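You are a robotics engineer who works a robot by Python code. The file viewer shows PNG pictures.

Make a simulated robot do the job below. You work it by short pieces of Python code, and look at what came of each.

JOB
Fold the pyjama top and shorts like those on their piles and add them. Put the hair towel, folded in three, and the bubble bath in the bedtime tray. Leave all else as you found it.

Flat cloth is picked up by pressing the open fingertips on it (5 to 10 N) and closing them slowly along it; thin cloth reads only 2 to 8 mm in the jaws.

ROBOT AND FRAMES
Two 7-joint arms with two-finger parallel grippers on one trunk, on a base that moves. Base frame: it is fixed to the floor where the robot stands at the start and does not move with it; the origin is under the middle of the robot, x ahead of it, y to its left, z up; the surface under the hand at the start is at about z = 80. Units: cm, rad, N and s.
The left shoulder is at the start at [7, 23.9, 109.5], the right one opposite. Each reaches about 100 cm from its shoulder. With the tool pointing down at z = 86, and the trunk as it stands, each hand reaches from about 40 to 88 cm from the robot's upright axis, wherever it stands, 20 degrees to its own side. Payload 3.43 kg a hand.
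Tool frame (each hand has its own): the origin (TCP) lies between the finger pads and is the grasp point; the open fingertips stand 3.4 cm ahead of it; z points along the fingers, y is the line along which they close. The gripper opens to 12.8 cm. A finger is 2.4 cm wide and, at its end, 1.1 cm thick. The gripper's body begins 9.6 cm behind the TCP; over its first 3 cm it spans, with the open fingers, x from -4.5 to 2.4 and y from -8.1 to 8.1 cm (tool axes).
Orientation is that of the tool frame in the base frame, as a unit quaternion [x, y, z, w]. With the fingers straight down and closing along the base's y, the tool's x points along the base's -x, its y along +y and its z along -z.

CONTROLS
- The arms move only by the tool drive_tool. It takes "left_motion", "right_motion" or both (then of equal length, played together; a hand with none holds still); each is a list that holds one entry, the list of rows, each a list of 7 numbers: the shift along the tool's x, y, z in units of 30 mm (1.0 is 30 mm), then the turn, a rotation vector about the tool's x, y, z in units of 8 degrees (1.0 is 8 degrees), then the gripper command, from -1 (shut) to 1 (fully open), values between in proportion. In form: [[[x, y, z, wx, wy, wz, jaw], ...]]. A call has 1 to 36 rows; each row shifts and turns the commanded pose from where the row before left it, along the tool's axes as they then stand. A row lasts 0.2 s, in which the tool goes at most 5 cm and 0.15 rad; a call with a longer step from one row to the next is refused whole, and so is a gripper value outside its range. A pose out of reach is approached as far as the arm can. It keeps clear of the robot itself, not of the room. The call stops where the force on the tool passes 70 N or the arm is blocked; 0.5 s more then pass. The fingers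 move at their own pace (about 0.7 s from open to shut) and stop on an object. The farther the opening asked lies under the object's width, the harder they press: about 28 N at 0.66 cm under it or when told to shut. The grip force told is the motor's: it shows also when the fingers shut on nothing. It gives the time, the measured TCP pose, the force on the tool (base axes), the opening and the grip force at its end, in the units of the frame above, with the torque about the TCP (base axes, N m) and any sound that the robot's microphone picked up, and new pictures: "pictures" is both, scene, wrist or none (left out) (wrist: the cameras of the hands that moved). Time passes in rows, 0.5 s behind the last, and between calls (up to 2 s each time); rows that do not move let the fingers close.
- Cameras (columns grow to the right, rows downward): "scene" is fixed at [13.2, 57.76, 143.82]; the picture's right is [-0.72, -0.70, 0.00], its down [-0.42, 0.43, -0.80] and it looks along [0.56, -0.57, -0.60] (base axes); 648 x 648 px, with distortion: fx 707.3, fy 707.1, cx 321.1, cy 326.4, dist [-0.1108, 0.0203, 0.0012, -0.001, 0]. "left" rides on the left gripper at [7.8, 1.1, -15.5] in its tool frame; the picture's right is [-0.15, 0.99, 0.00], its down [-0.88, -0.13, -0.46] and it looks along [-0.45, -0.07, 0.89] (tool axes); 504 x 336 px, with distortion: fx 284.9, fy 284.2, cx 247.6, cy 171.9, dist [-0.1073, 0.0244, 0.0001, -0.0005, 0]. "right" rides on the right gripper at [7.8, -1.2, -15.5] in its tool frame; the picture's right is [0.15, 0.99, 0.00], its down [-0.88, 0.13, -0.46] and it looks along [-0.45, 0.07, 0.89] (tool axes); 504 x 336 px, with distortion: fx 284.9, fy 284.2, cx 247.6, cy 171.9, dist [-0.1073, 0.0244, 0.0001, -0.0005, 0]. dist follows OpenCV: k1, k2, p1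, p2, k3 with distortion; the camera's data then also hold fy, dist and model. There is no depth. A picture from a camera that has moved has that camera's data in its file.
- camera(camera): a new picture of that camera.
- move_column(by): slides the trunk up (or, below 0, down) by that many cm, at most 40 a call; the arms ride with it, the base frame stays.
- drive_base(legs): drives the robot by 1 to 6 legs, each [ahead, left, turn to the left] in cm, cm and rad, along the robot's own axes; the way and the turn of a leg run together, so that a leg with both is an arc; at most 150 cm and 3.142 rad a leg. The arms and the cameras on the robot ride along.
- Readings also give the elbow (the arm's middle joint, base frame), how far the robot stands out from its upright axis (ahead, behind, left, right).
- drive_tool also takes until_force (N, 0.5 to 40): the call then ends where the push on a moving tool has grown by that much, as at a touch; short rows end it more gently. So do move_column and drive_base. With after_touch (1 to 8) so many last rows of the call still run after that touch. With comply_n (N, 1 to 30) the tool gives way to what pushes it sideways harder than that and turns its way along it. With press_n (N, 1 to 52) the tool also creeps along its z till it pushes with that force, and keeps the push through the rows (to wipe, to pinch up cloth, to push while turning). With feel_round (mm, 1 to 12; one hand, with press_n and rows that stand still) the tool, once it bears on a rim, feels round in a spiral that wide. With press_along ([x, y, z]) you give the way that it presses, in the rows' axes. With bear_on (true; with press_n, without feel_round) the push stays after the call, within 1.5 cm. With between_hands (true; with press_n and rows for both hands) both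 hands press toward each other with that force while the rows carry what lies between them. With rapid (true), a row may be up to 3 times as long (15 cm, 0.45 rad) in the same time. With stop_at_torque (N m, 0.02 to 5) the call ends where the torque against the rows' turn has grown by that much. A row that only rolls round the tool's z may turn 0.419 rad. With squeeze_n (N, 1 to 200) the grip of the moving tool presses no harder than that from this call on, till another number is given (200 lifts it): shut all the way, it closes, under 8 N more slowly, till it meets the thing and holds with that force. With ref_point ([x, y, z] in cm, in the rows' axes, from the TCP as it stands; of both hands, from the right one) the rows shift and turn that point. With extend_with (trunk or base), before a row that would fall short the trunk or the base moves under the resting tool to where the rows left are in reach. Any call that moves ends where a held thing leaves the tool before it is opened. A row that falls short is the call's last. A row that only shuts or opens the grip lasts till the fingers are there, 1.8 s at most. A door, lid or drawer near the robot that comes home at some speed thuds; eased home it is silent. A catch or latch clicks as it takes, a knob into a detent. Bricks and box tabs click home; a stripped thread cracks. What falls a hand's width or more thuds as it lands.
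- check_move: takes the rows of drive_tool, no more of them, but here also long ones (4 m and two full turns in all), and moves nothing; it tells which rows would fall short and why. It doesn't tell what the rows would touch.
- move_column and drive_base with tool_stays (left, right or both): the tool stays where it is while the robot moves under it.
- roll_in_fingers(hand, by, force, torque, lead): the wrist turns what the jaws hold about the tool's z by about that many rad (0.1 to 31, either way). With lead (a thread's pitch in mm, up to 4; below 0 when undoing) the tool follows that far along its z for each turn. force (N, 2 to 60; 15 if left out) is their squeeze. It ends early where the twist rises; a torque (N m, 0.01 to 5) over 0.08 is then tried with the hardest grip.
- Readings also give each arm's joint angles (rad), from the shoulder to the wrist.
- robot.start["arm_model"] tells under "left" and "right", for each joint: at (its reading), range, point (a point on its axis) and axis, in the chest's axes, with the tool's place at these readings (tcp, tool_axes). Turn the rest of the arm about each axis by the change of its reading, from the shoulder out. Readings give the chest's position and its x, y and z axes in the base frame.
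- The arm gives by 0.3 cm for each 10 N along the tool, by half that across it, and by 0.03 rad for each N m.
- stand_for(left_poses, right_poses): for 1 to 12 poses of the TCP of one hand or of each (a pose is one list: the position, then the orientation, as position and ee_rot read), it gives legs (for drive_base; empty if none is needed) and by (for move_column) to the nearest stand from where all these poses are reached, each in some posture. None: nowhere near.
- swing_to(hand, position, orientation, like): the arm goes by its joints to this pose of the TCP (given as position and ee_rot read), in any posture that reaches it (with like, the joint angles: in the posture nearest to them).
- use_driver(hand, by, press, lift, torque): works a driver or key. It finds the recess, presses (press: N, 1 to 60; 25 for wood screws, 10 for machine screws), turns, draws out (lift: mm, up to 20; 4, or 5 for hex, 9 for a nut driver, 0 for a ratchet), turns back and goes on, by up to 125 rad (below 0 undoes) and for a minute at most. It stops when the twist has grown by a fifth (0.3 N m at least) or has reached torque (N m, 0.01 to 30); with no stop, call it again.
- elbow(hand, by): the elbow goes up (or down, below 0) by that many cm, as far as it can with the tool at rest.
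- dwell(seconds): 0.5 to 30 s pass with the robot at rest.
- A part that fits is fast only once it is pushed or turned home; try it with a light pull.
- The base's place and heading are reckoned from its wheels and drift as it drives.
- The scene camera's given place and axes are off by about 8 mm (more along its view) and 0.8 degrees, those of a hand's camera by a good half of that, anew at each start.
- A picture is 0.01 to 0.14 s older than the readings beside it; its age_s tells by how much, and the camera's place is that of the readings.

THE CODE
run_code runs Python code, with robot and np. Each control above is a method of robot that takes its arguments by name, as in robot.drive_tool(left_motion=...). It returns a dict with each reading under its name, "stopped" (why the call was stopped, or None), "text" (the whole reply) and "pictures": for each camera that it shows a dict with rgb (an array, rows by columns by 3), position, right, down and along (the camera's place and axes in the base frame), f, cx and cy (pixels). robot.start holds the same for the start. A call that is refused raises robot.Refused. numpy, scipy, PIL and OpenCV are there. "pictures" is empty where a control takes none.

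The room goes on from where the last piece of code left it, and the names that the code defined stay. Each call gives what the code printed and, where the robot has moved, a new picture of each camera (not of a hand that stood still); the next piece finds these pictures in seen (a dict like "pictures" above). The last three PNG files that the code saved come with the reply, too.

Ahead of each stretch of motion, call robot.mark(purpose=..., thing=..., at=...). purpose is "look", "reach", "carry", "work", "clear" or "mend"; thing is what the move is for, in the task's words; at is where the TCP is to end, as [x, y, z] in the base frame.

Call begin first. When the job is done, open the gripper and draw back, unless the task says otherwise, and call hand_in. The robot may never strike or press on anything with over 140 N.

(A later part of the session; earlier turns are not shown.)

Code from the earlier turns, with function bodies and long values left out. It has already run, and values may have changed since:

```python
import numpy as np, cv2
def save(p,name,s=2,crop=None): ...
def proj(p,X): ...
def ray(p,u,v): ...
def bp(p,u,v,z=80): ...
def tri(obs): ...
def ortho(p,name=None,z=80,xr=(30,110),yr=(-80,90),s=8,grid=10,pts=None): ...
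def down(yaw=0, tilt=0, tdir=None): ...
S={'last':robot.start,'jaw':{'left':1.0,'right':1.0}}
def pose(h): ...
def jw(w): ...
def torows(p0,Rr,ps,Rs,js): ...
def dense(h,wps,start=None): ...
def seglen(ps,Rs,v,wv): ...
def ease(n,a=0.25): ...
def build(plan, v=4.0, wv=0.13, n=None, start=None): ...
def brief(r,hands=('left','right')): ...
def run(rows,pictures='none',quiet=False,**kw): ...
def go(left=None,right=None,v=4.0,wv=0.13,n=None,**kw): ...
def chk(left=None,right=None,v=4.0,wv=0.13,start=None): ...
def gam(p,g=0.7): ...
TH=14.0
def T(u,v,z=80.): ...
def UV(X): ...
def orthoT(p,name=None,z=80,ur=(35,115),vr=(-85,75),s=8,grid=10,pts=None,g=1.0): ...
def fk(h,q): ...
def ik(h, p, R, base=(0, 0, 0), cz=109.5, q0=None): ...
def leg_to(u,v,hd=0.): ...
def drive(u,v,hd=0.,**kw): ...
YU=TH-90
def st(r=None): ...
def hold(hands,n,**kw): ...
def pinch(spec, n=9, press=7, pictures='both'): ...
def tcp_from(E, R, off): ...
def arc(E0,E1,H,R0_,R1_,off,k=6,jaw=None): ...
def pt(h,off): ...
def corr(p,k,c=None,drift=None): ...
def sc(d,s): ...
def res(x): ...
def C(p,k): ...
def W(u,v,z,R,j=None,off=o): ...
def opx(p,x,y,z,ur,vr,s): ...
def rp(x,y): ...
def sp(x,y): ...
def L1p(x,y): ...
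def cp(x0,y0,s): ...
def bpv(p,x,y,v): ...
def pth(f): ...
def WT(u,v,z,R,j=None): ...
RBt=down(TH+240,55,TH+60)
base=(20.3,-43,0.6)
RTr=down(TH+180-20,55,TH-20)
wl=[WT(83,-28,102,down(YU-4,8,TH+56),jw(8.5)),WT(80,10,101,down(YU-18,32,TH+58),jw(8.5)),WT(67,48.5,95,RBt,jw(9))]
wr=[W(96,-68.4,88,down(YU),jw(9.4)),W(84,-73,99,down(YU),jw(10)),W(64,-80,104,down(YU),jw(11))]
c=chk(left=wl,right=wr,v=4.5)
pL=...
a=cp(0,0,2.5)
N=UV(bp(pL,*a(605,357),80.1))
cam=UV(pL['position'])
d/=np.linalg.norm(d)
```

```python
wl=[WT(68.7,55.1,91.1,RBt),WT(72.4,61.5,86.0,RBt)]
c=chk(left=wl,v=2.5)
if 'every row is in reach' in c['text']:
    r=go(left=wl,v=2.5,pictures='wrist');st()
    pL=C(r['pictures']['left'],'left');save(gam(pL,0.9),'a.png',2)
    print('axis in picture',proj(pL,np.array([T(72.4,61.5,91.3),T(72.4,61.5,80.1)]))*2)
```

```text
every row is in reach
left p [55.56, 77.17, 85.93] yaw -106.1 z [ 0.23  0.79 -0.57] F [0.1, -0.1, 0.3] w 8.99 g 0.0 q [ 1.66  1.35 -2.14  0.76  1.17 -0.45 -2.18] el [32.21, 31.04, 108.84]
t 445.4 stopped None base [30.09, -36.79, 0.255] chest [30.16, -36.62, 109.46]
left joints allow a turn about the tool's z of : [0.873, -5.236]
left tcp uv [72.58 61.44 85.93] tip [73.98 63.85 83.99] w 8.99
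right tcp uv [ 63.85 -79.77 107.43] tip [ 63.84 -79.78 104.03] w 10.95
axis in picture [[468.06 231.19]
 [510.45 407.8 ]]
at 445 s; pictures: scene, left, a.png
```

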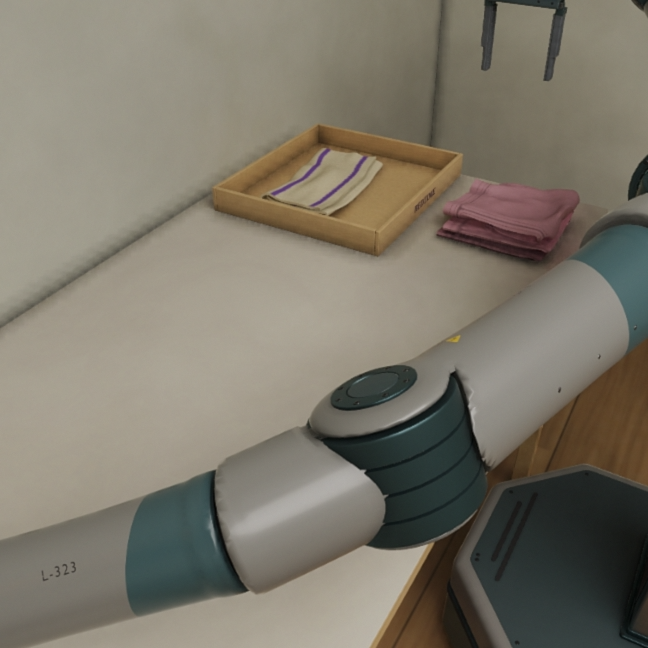

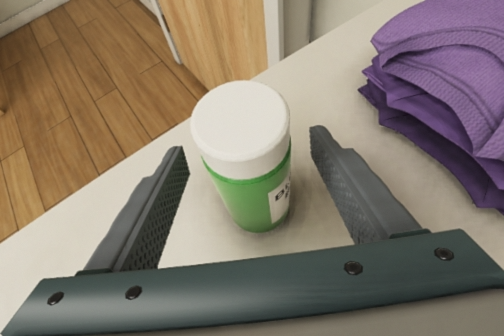

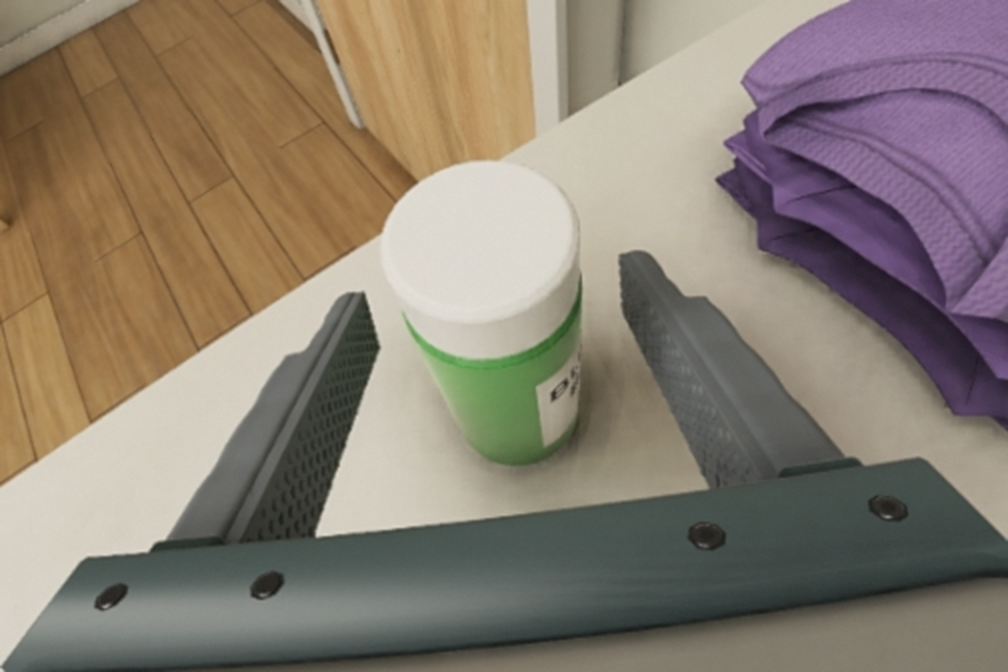

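```python
r=run({'left':[[0,0,0,0,0,0,jw(6.5)],[0,0,0,0,0,0,-1.],[0,0,0,0,0,0,-1.],[0,0,0,0,0,0,-1.]]},squeeze_n=20)
if 4.0<r['left_width']<5.5:
    def RB(a): return down(TH+180+a,55,TH+a)
    wl=[WT(72.3,60.5,90.5,RB(60)),WT(73,48,95,RB(54)),WT(83,15,96,RB(30)),WT(85,-25,96,RB(0)),WT(81.5,-50,95,RB(-18)),WT(81,-54,92,RB(-20))]
    c=chk(left=wl,v=4.2)
    robot.mark(purpose='carry',thing='bubble bath to the bedtime tray',at=[float(x) for x in T(81,-54,86.7)])
    if 'every row is in reach' in c['text']:
        r=go(left=wl,v=4.2,pictures='both');st()
        pL=C(r['pictures']['left'],'left');ps=C(r['pictures']['scene'],'scene')
        save(gam(pL,0.9),'a.png',2.5);save(gam(ps,0.8),'b.png',4.5,(205,90,475,265))
```

```text
left p [55.54, 77.32, 85.92] yaw -106.0 z [ 0.23  0.79 -0.57] F [0.0, 0.3, 0.4] w 4.79 g 18.9 q [ 1.65  1.34 -2.14  0.74  1.19 -0.45 -2.2 ] el [32.27, 30.92, 108.78]
t 447.3 stopped None base [30.09, -36.79, 0.255] chest [30.17, -36.63, 109.46]
left_mean force : [0.05, -0.04, 0.21]
right_mean force : [0.15, -0.03, -0.01]
left joints allow a turn about the tool's z of : [0.873, -5.236]
every row is in reach
left p [91.71, -32.9, 91.84] yaw 173.9 z [ 0.82 -0.09 -0.57] F [-0.2, 0.6, -2.0] w 4.79 g 18.3 q [ 1.7   0.15 -1.82  2.06  0.59 -1.4  -1.37] el [71.13, 1.96, 114.44]
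t 455.2 stopped None base [30.09, -36.79, 0.255] chest [30.41, -36.86, 109.36]
left joints allow a turn about the tool's z of : [2.443, -3.84]
left tcp uv [ 81.03 -54.11  91.84] tip [ 83.65 -55.06  89.9 ] w 4.79
right tcp uv [ 64.05 -80.12 107.26] tip [ 64.04 -80.13 103.86] w 10.95
at 455 s; pictures: scene, left, a.png, b.png
```

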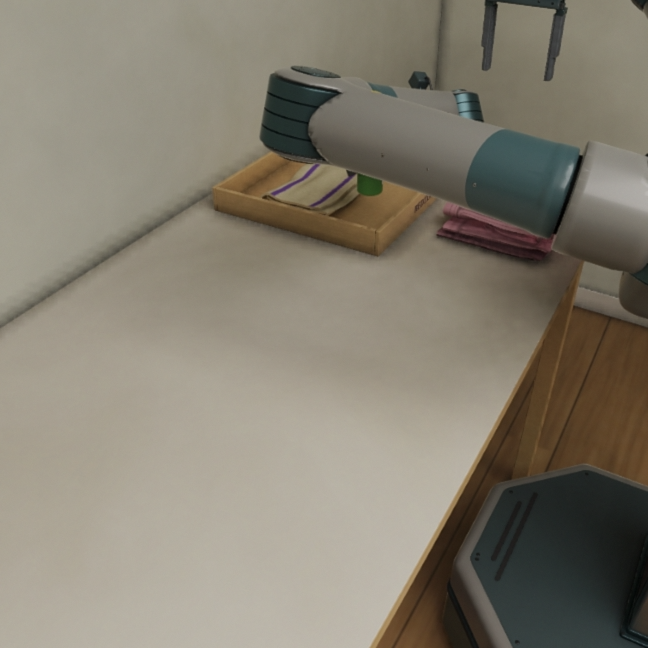

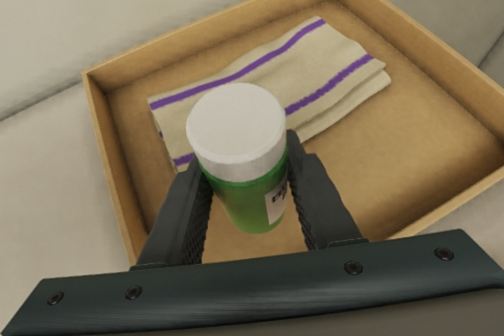

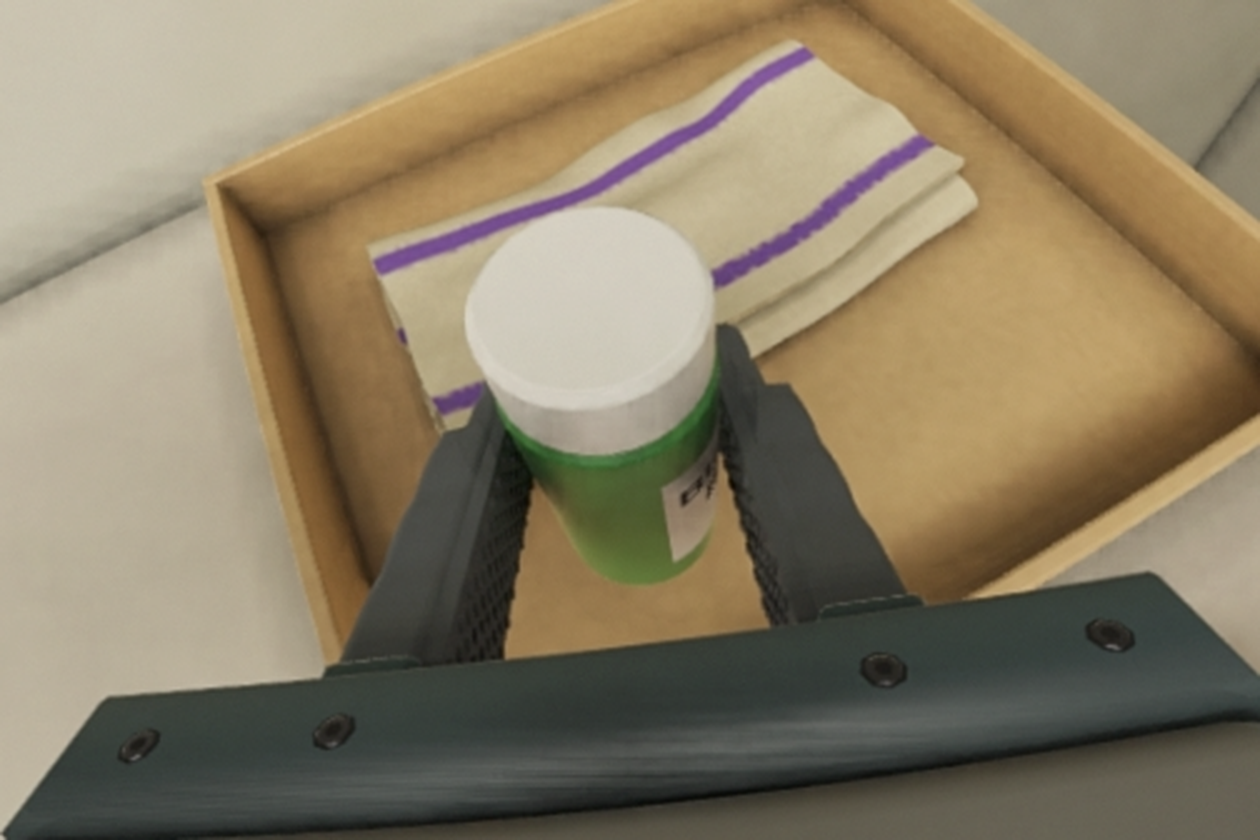

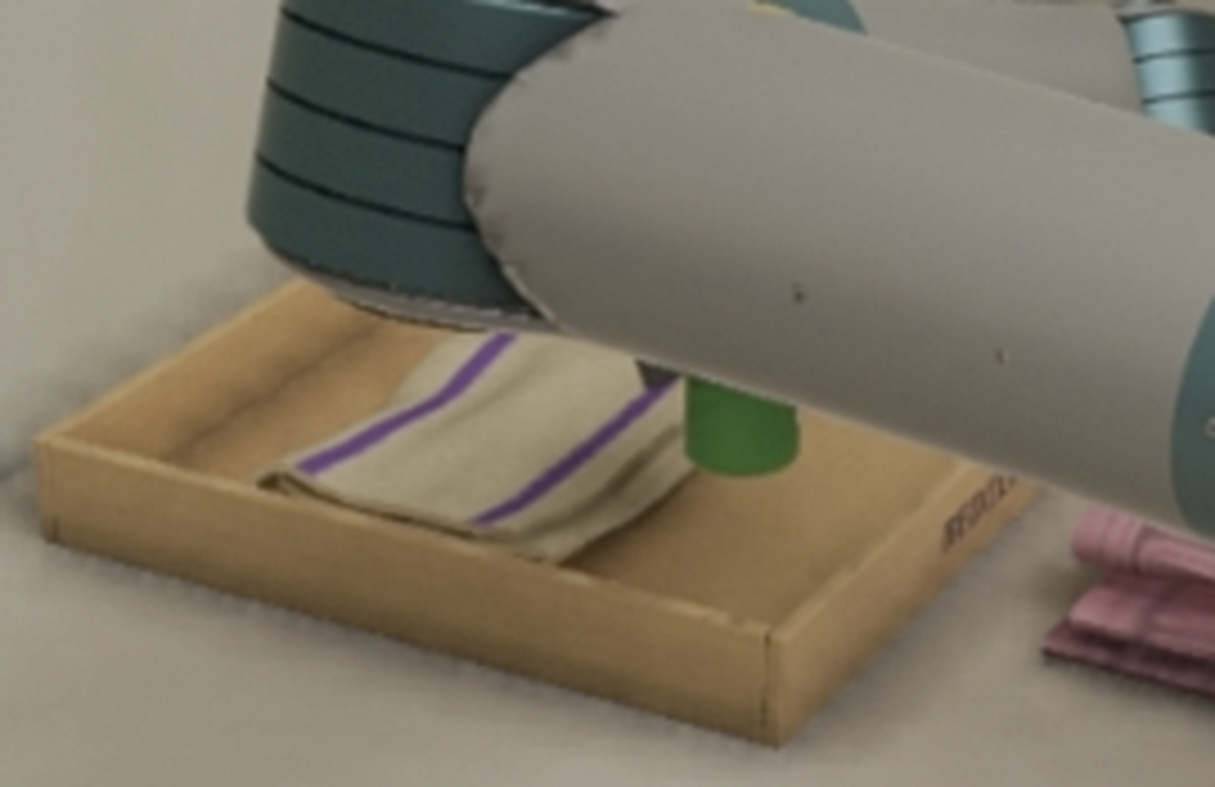

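```python
R=RB(-20)
go(left=[WT(81,-54,87.8,R)],v=1.5,quiet=True)
r=go(left=[WT(81,-54,86.0,R)],n=9,until_force=3,pictures='wrist');st()
save(gam(r['pictures']['left'],0.9),'a.png',2)
```

```text
left p [91.62, -32.85, 86.57] yaw 173.9 z [ 0.81 -0.09 -0.58] F [0.2, 0.5, 0.1] w 4.79 g 18.7 q [ 1.62  0.14 -1.88  2.04  0.48 -1.38 -1.34] el [71.59, 2.01, 110.27]
t 458.8 stopped stopped in row 8 (left hand): the force on the tool changed by as much as was asked; the commanded pose now lies on the row's line, as far along as the tool got base [30.09, -36.79, 0.255] chest [30.39, -36.87, 109.35]
left joints allow a turn about the tool's z of : [2.269, -3.84]
stopped in row 8 (left hand) : the force on the tool changed by as much as was asked; the commanded pose now lies on the row's line, as far along as the tool got
left tcp uv [ 80.95 -54.04  86.57] tip [ 83.56 -55.    84.61] w 4.79
right tcp uv [ 64.05 -80.12 107.23] tip [ 64.04 -80.14 103.83] w 10.95
at 459 s; pictures: scene, left, a.png
```

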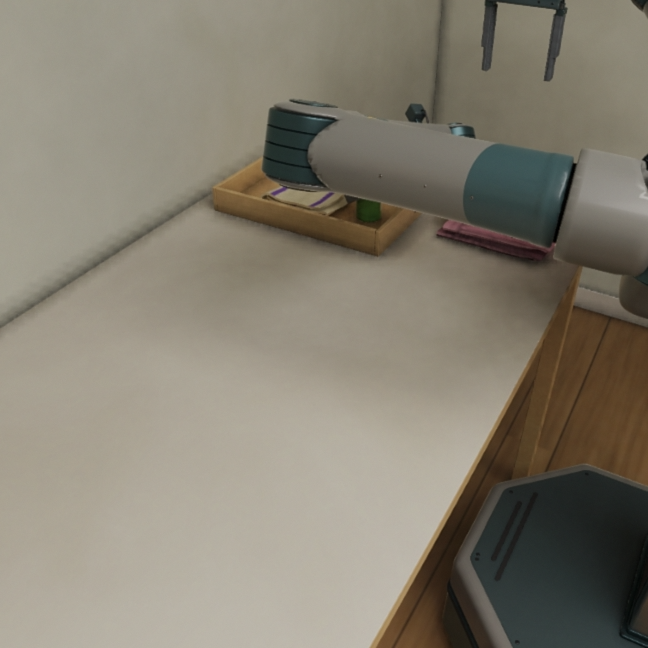

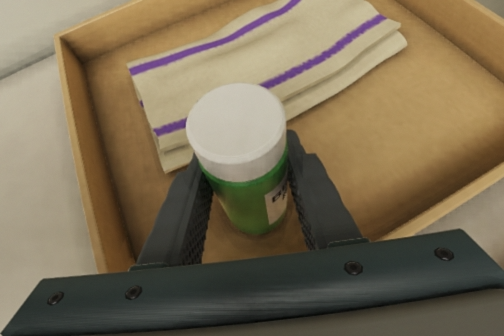

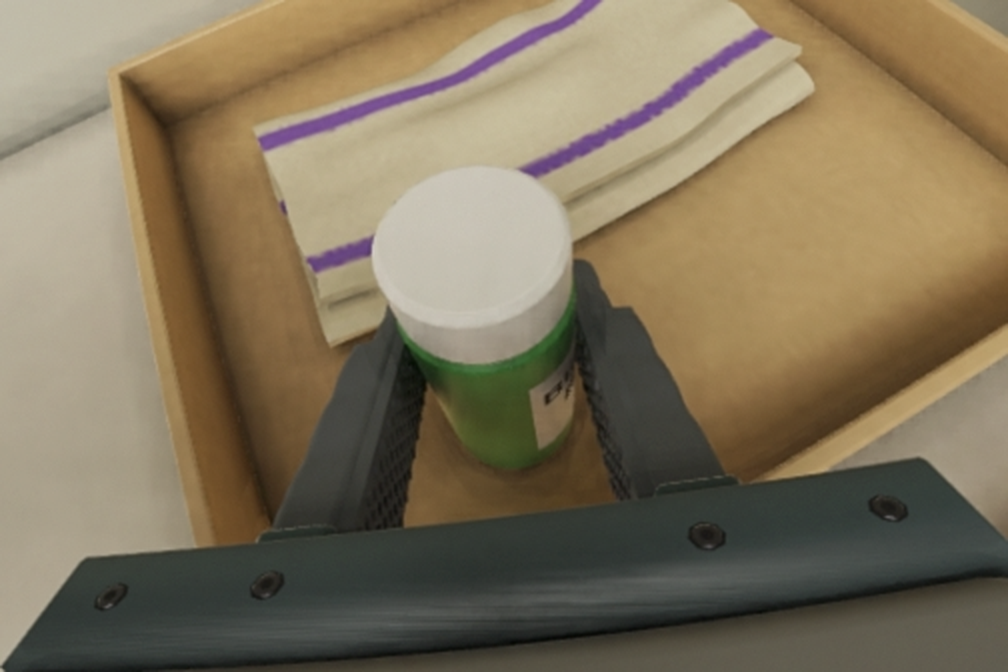

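```python
robot.mark(purpose='clear',thing='bubble bath',at=[float(x) for x in T(68,-46,108)])
wl=[WT(77,-52.6,92.5,RB(-20),jw(9)),WT(72,-49.5,101,down(TH+160,42,TH-20),jw(10)),WT(68,-46,108,down(TH+160,32,TH-20),jw(11))]
c=chk(left=wl,v=3)
if 'every row is in reach' in c['text']:
    run({'left':[[0,0,0,0,0,0,jw(w)] for w in (5.6,7.5,9,9)]},quiet=True)
    r=go(left=wl,v=3,pictures='both');st()
    pL=C(r['pictures']['left'],'left');ps=C(r['pictures']['scene'],'scene')
    save(gam(pL,0.9),'a.png',2.5);save(gam(ps,0.8),'b.png',3,(205,100,610,275))
    orthoT(pL,'c.png',z=81.8,ur=(68,112),vr=(-86,-38),s=20,grid=5,g=0.9)
```

```text
every row is in reach
left p [77.09, -28.38, 108.06] yaw 173.9 z [ 0.53 -0.06 -0.85] F [0.1, 0.3, -0.1] w 10.97 g 0.1 q [ 2.02  0.3  -1.43  2.21  1.5  -1.54 -1.55] el [64.62, 6.98, 127.92]
t 463.1 stopped None base [30.09, -36.79, 0.255] chest [30.3, -36.91, 109.4]
left joints allow a turn about the tool's z of : [1.396, -4.538]
left tcp uv [ 67.93 -46.19 108.06] tip [ 69.64 -46.81 105.19] w 10.97
right tcp uv [ 64.04 -80.13 107.26] tip [ 64.02 -80.15 103.86] w 10.95
at 463 s; pictures: scene, left, a.png, b.png, c.png
```

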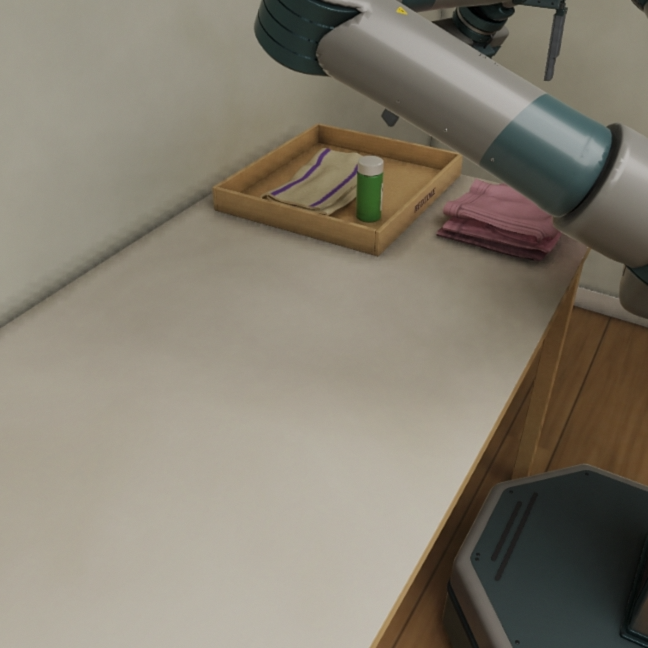

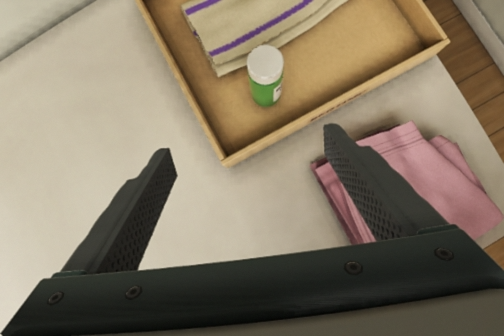

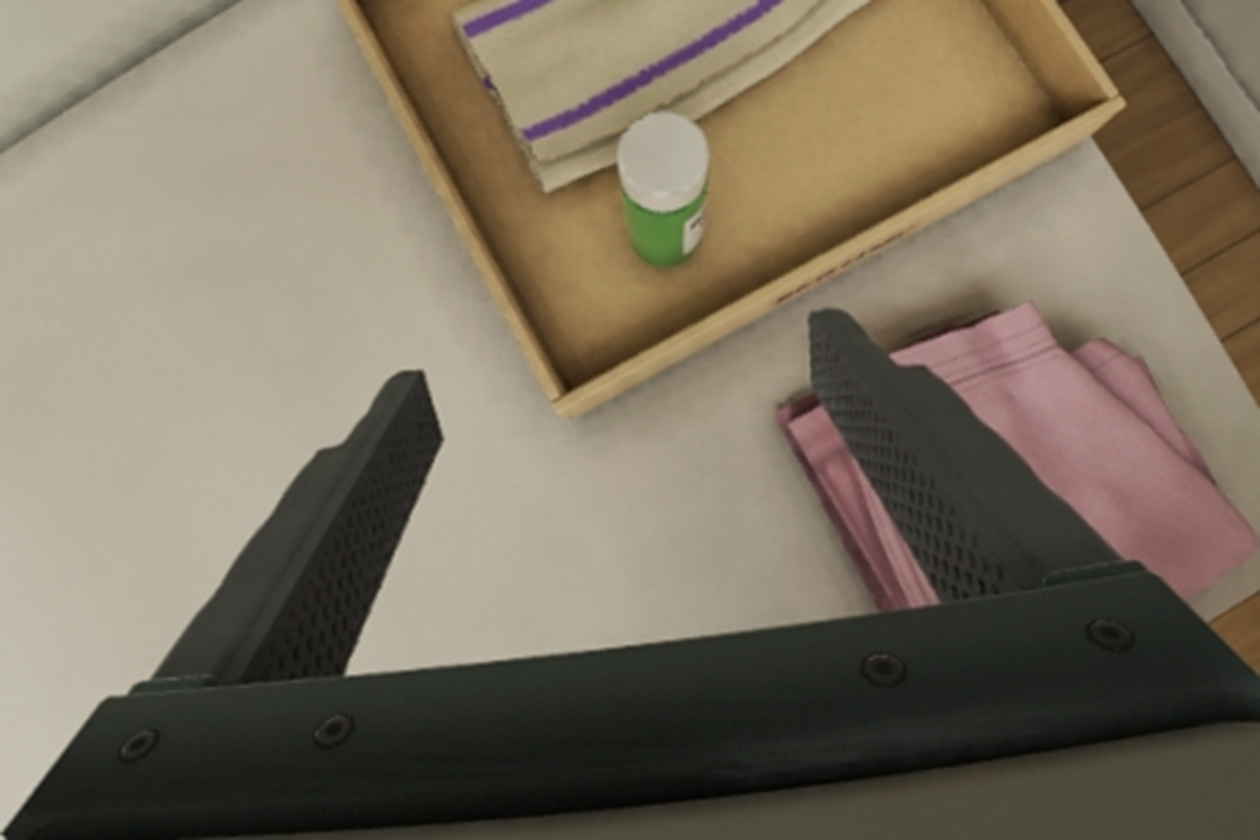

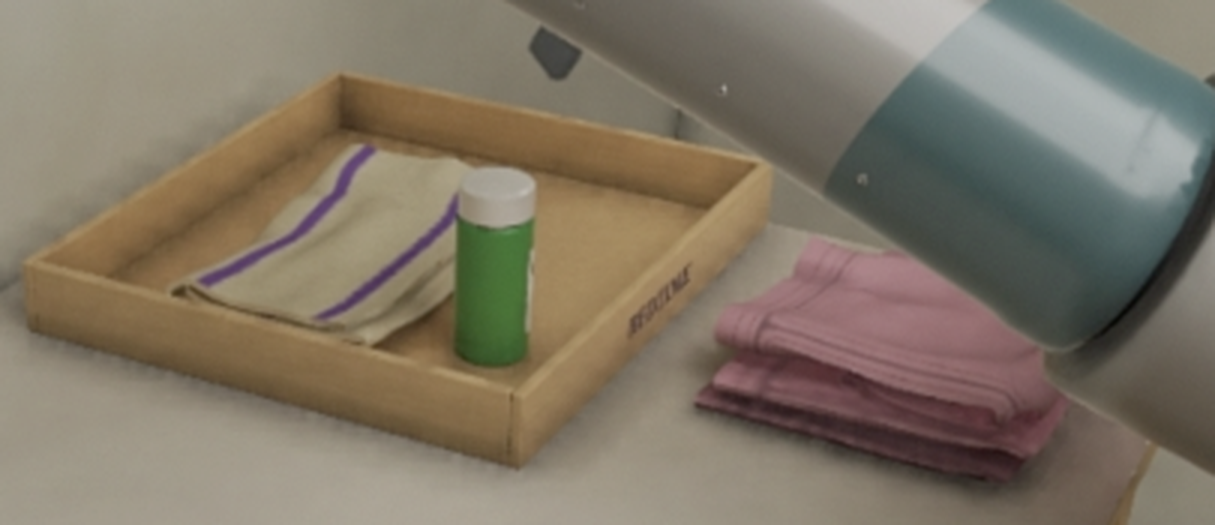

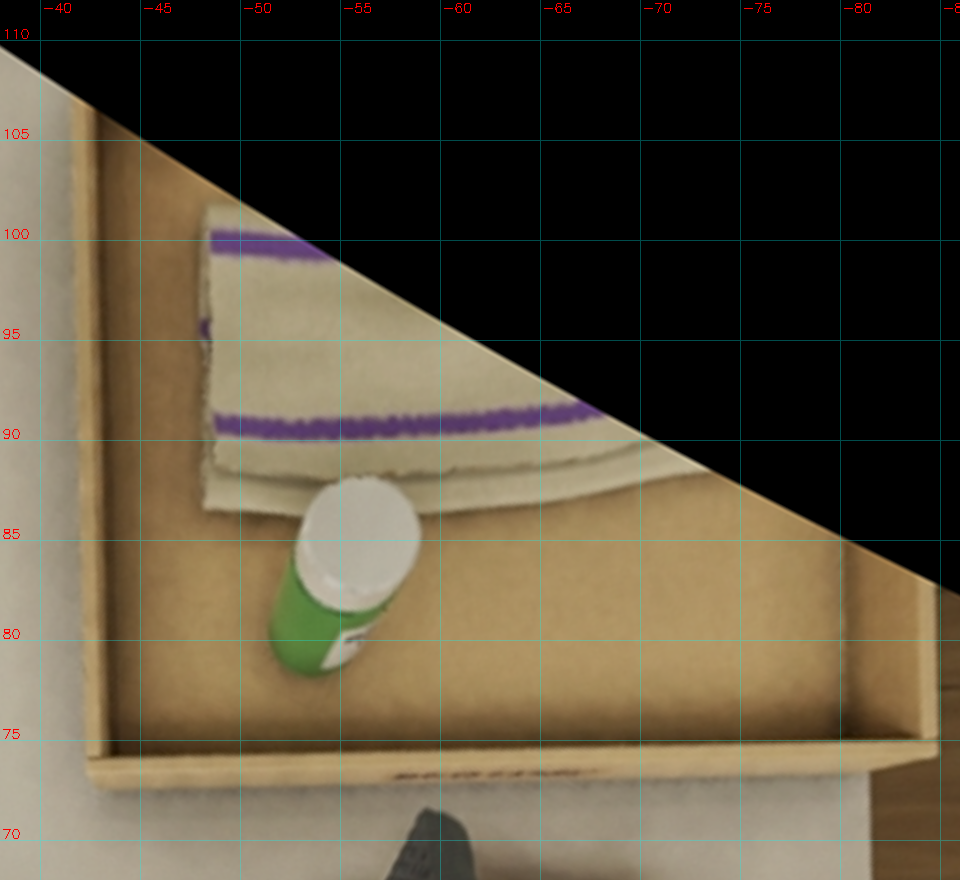

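Request:
hand_in()

```text
Handed in.
```

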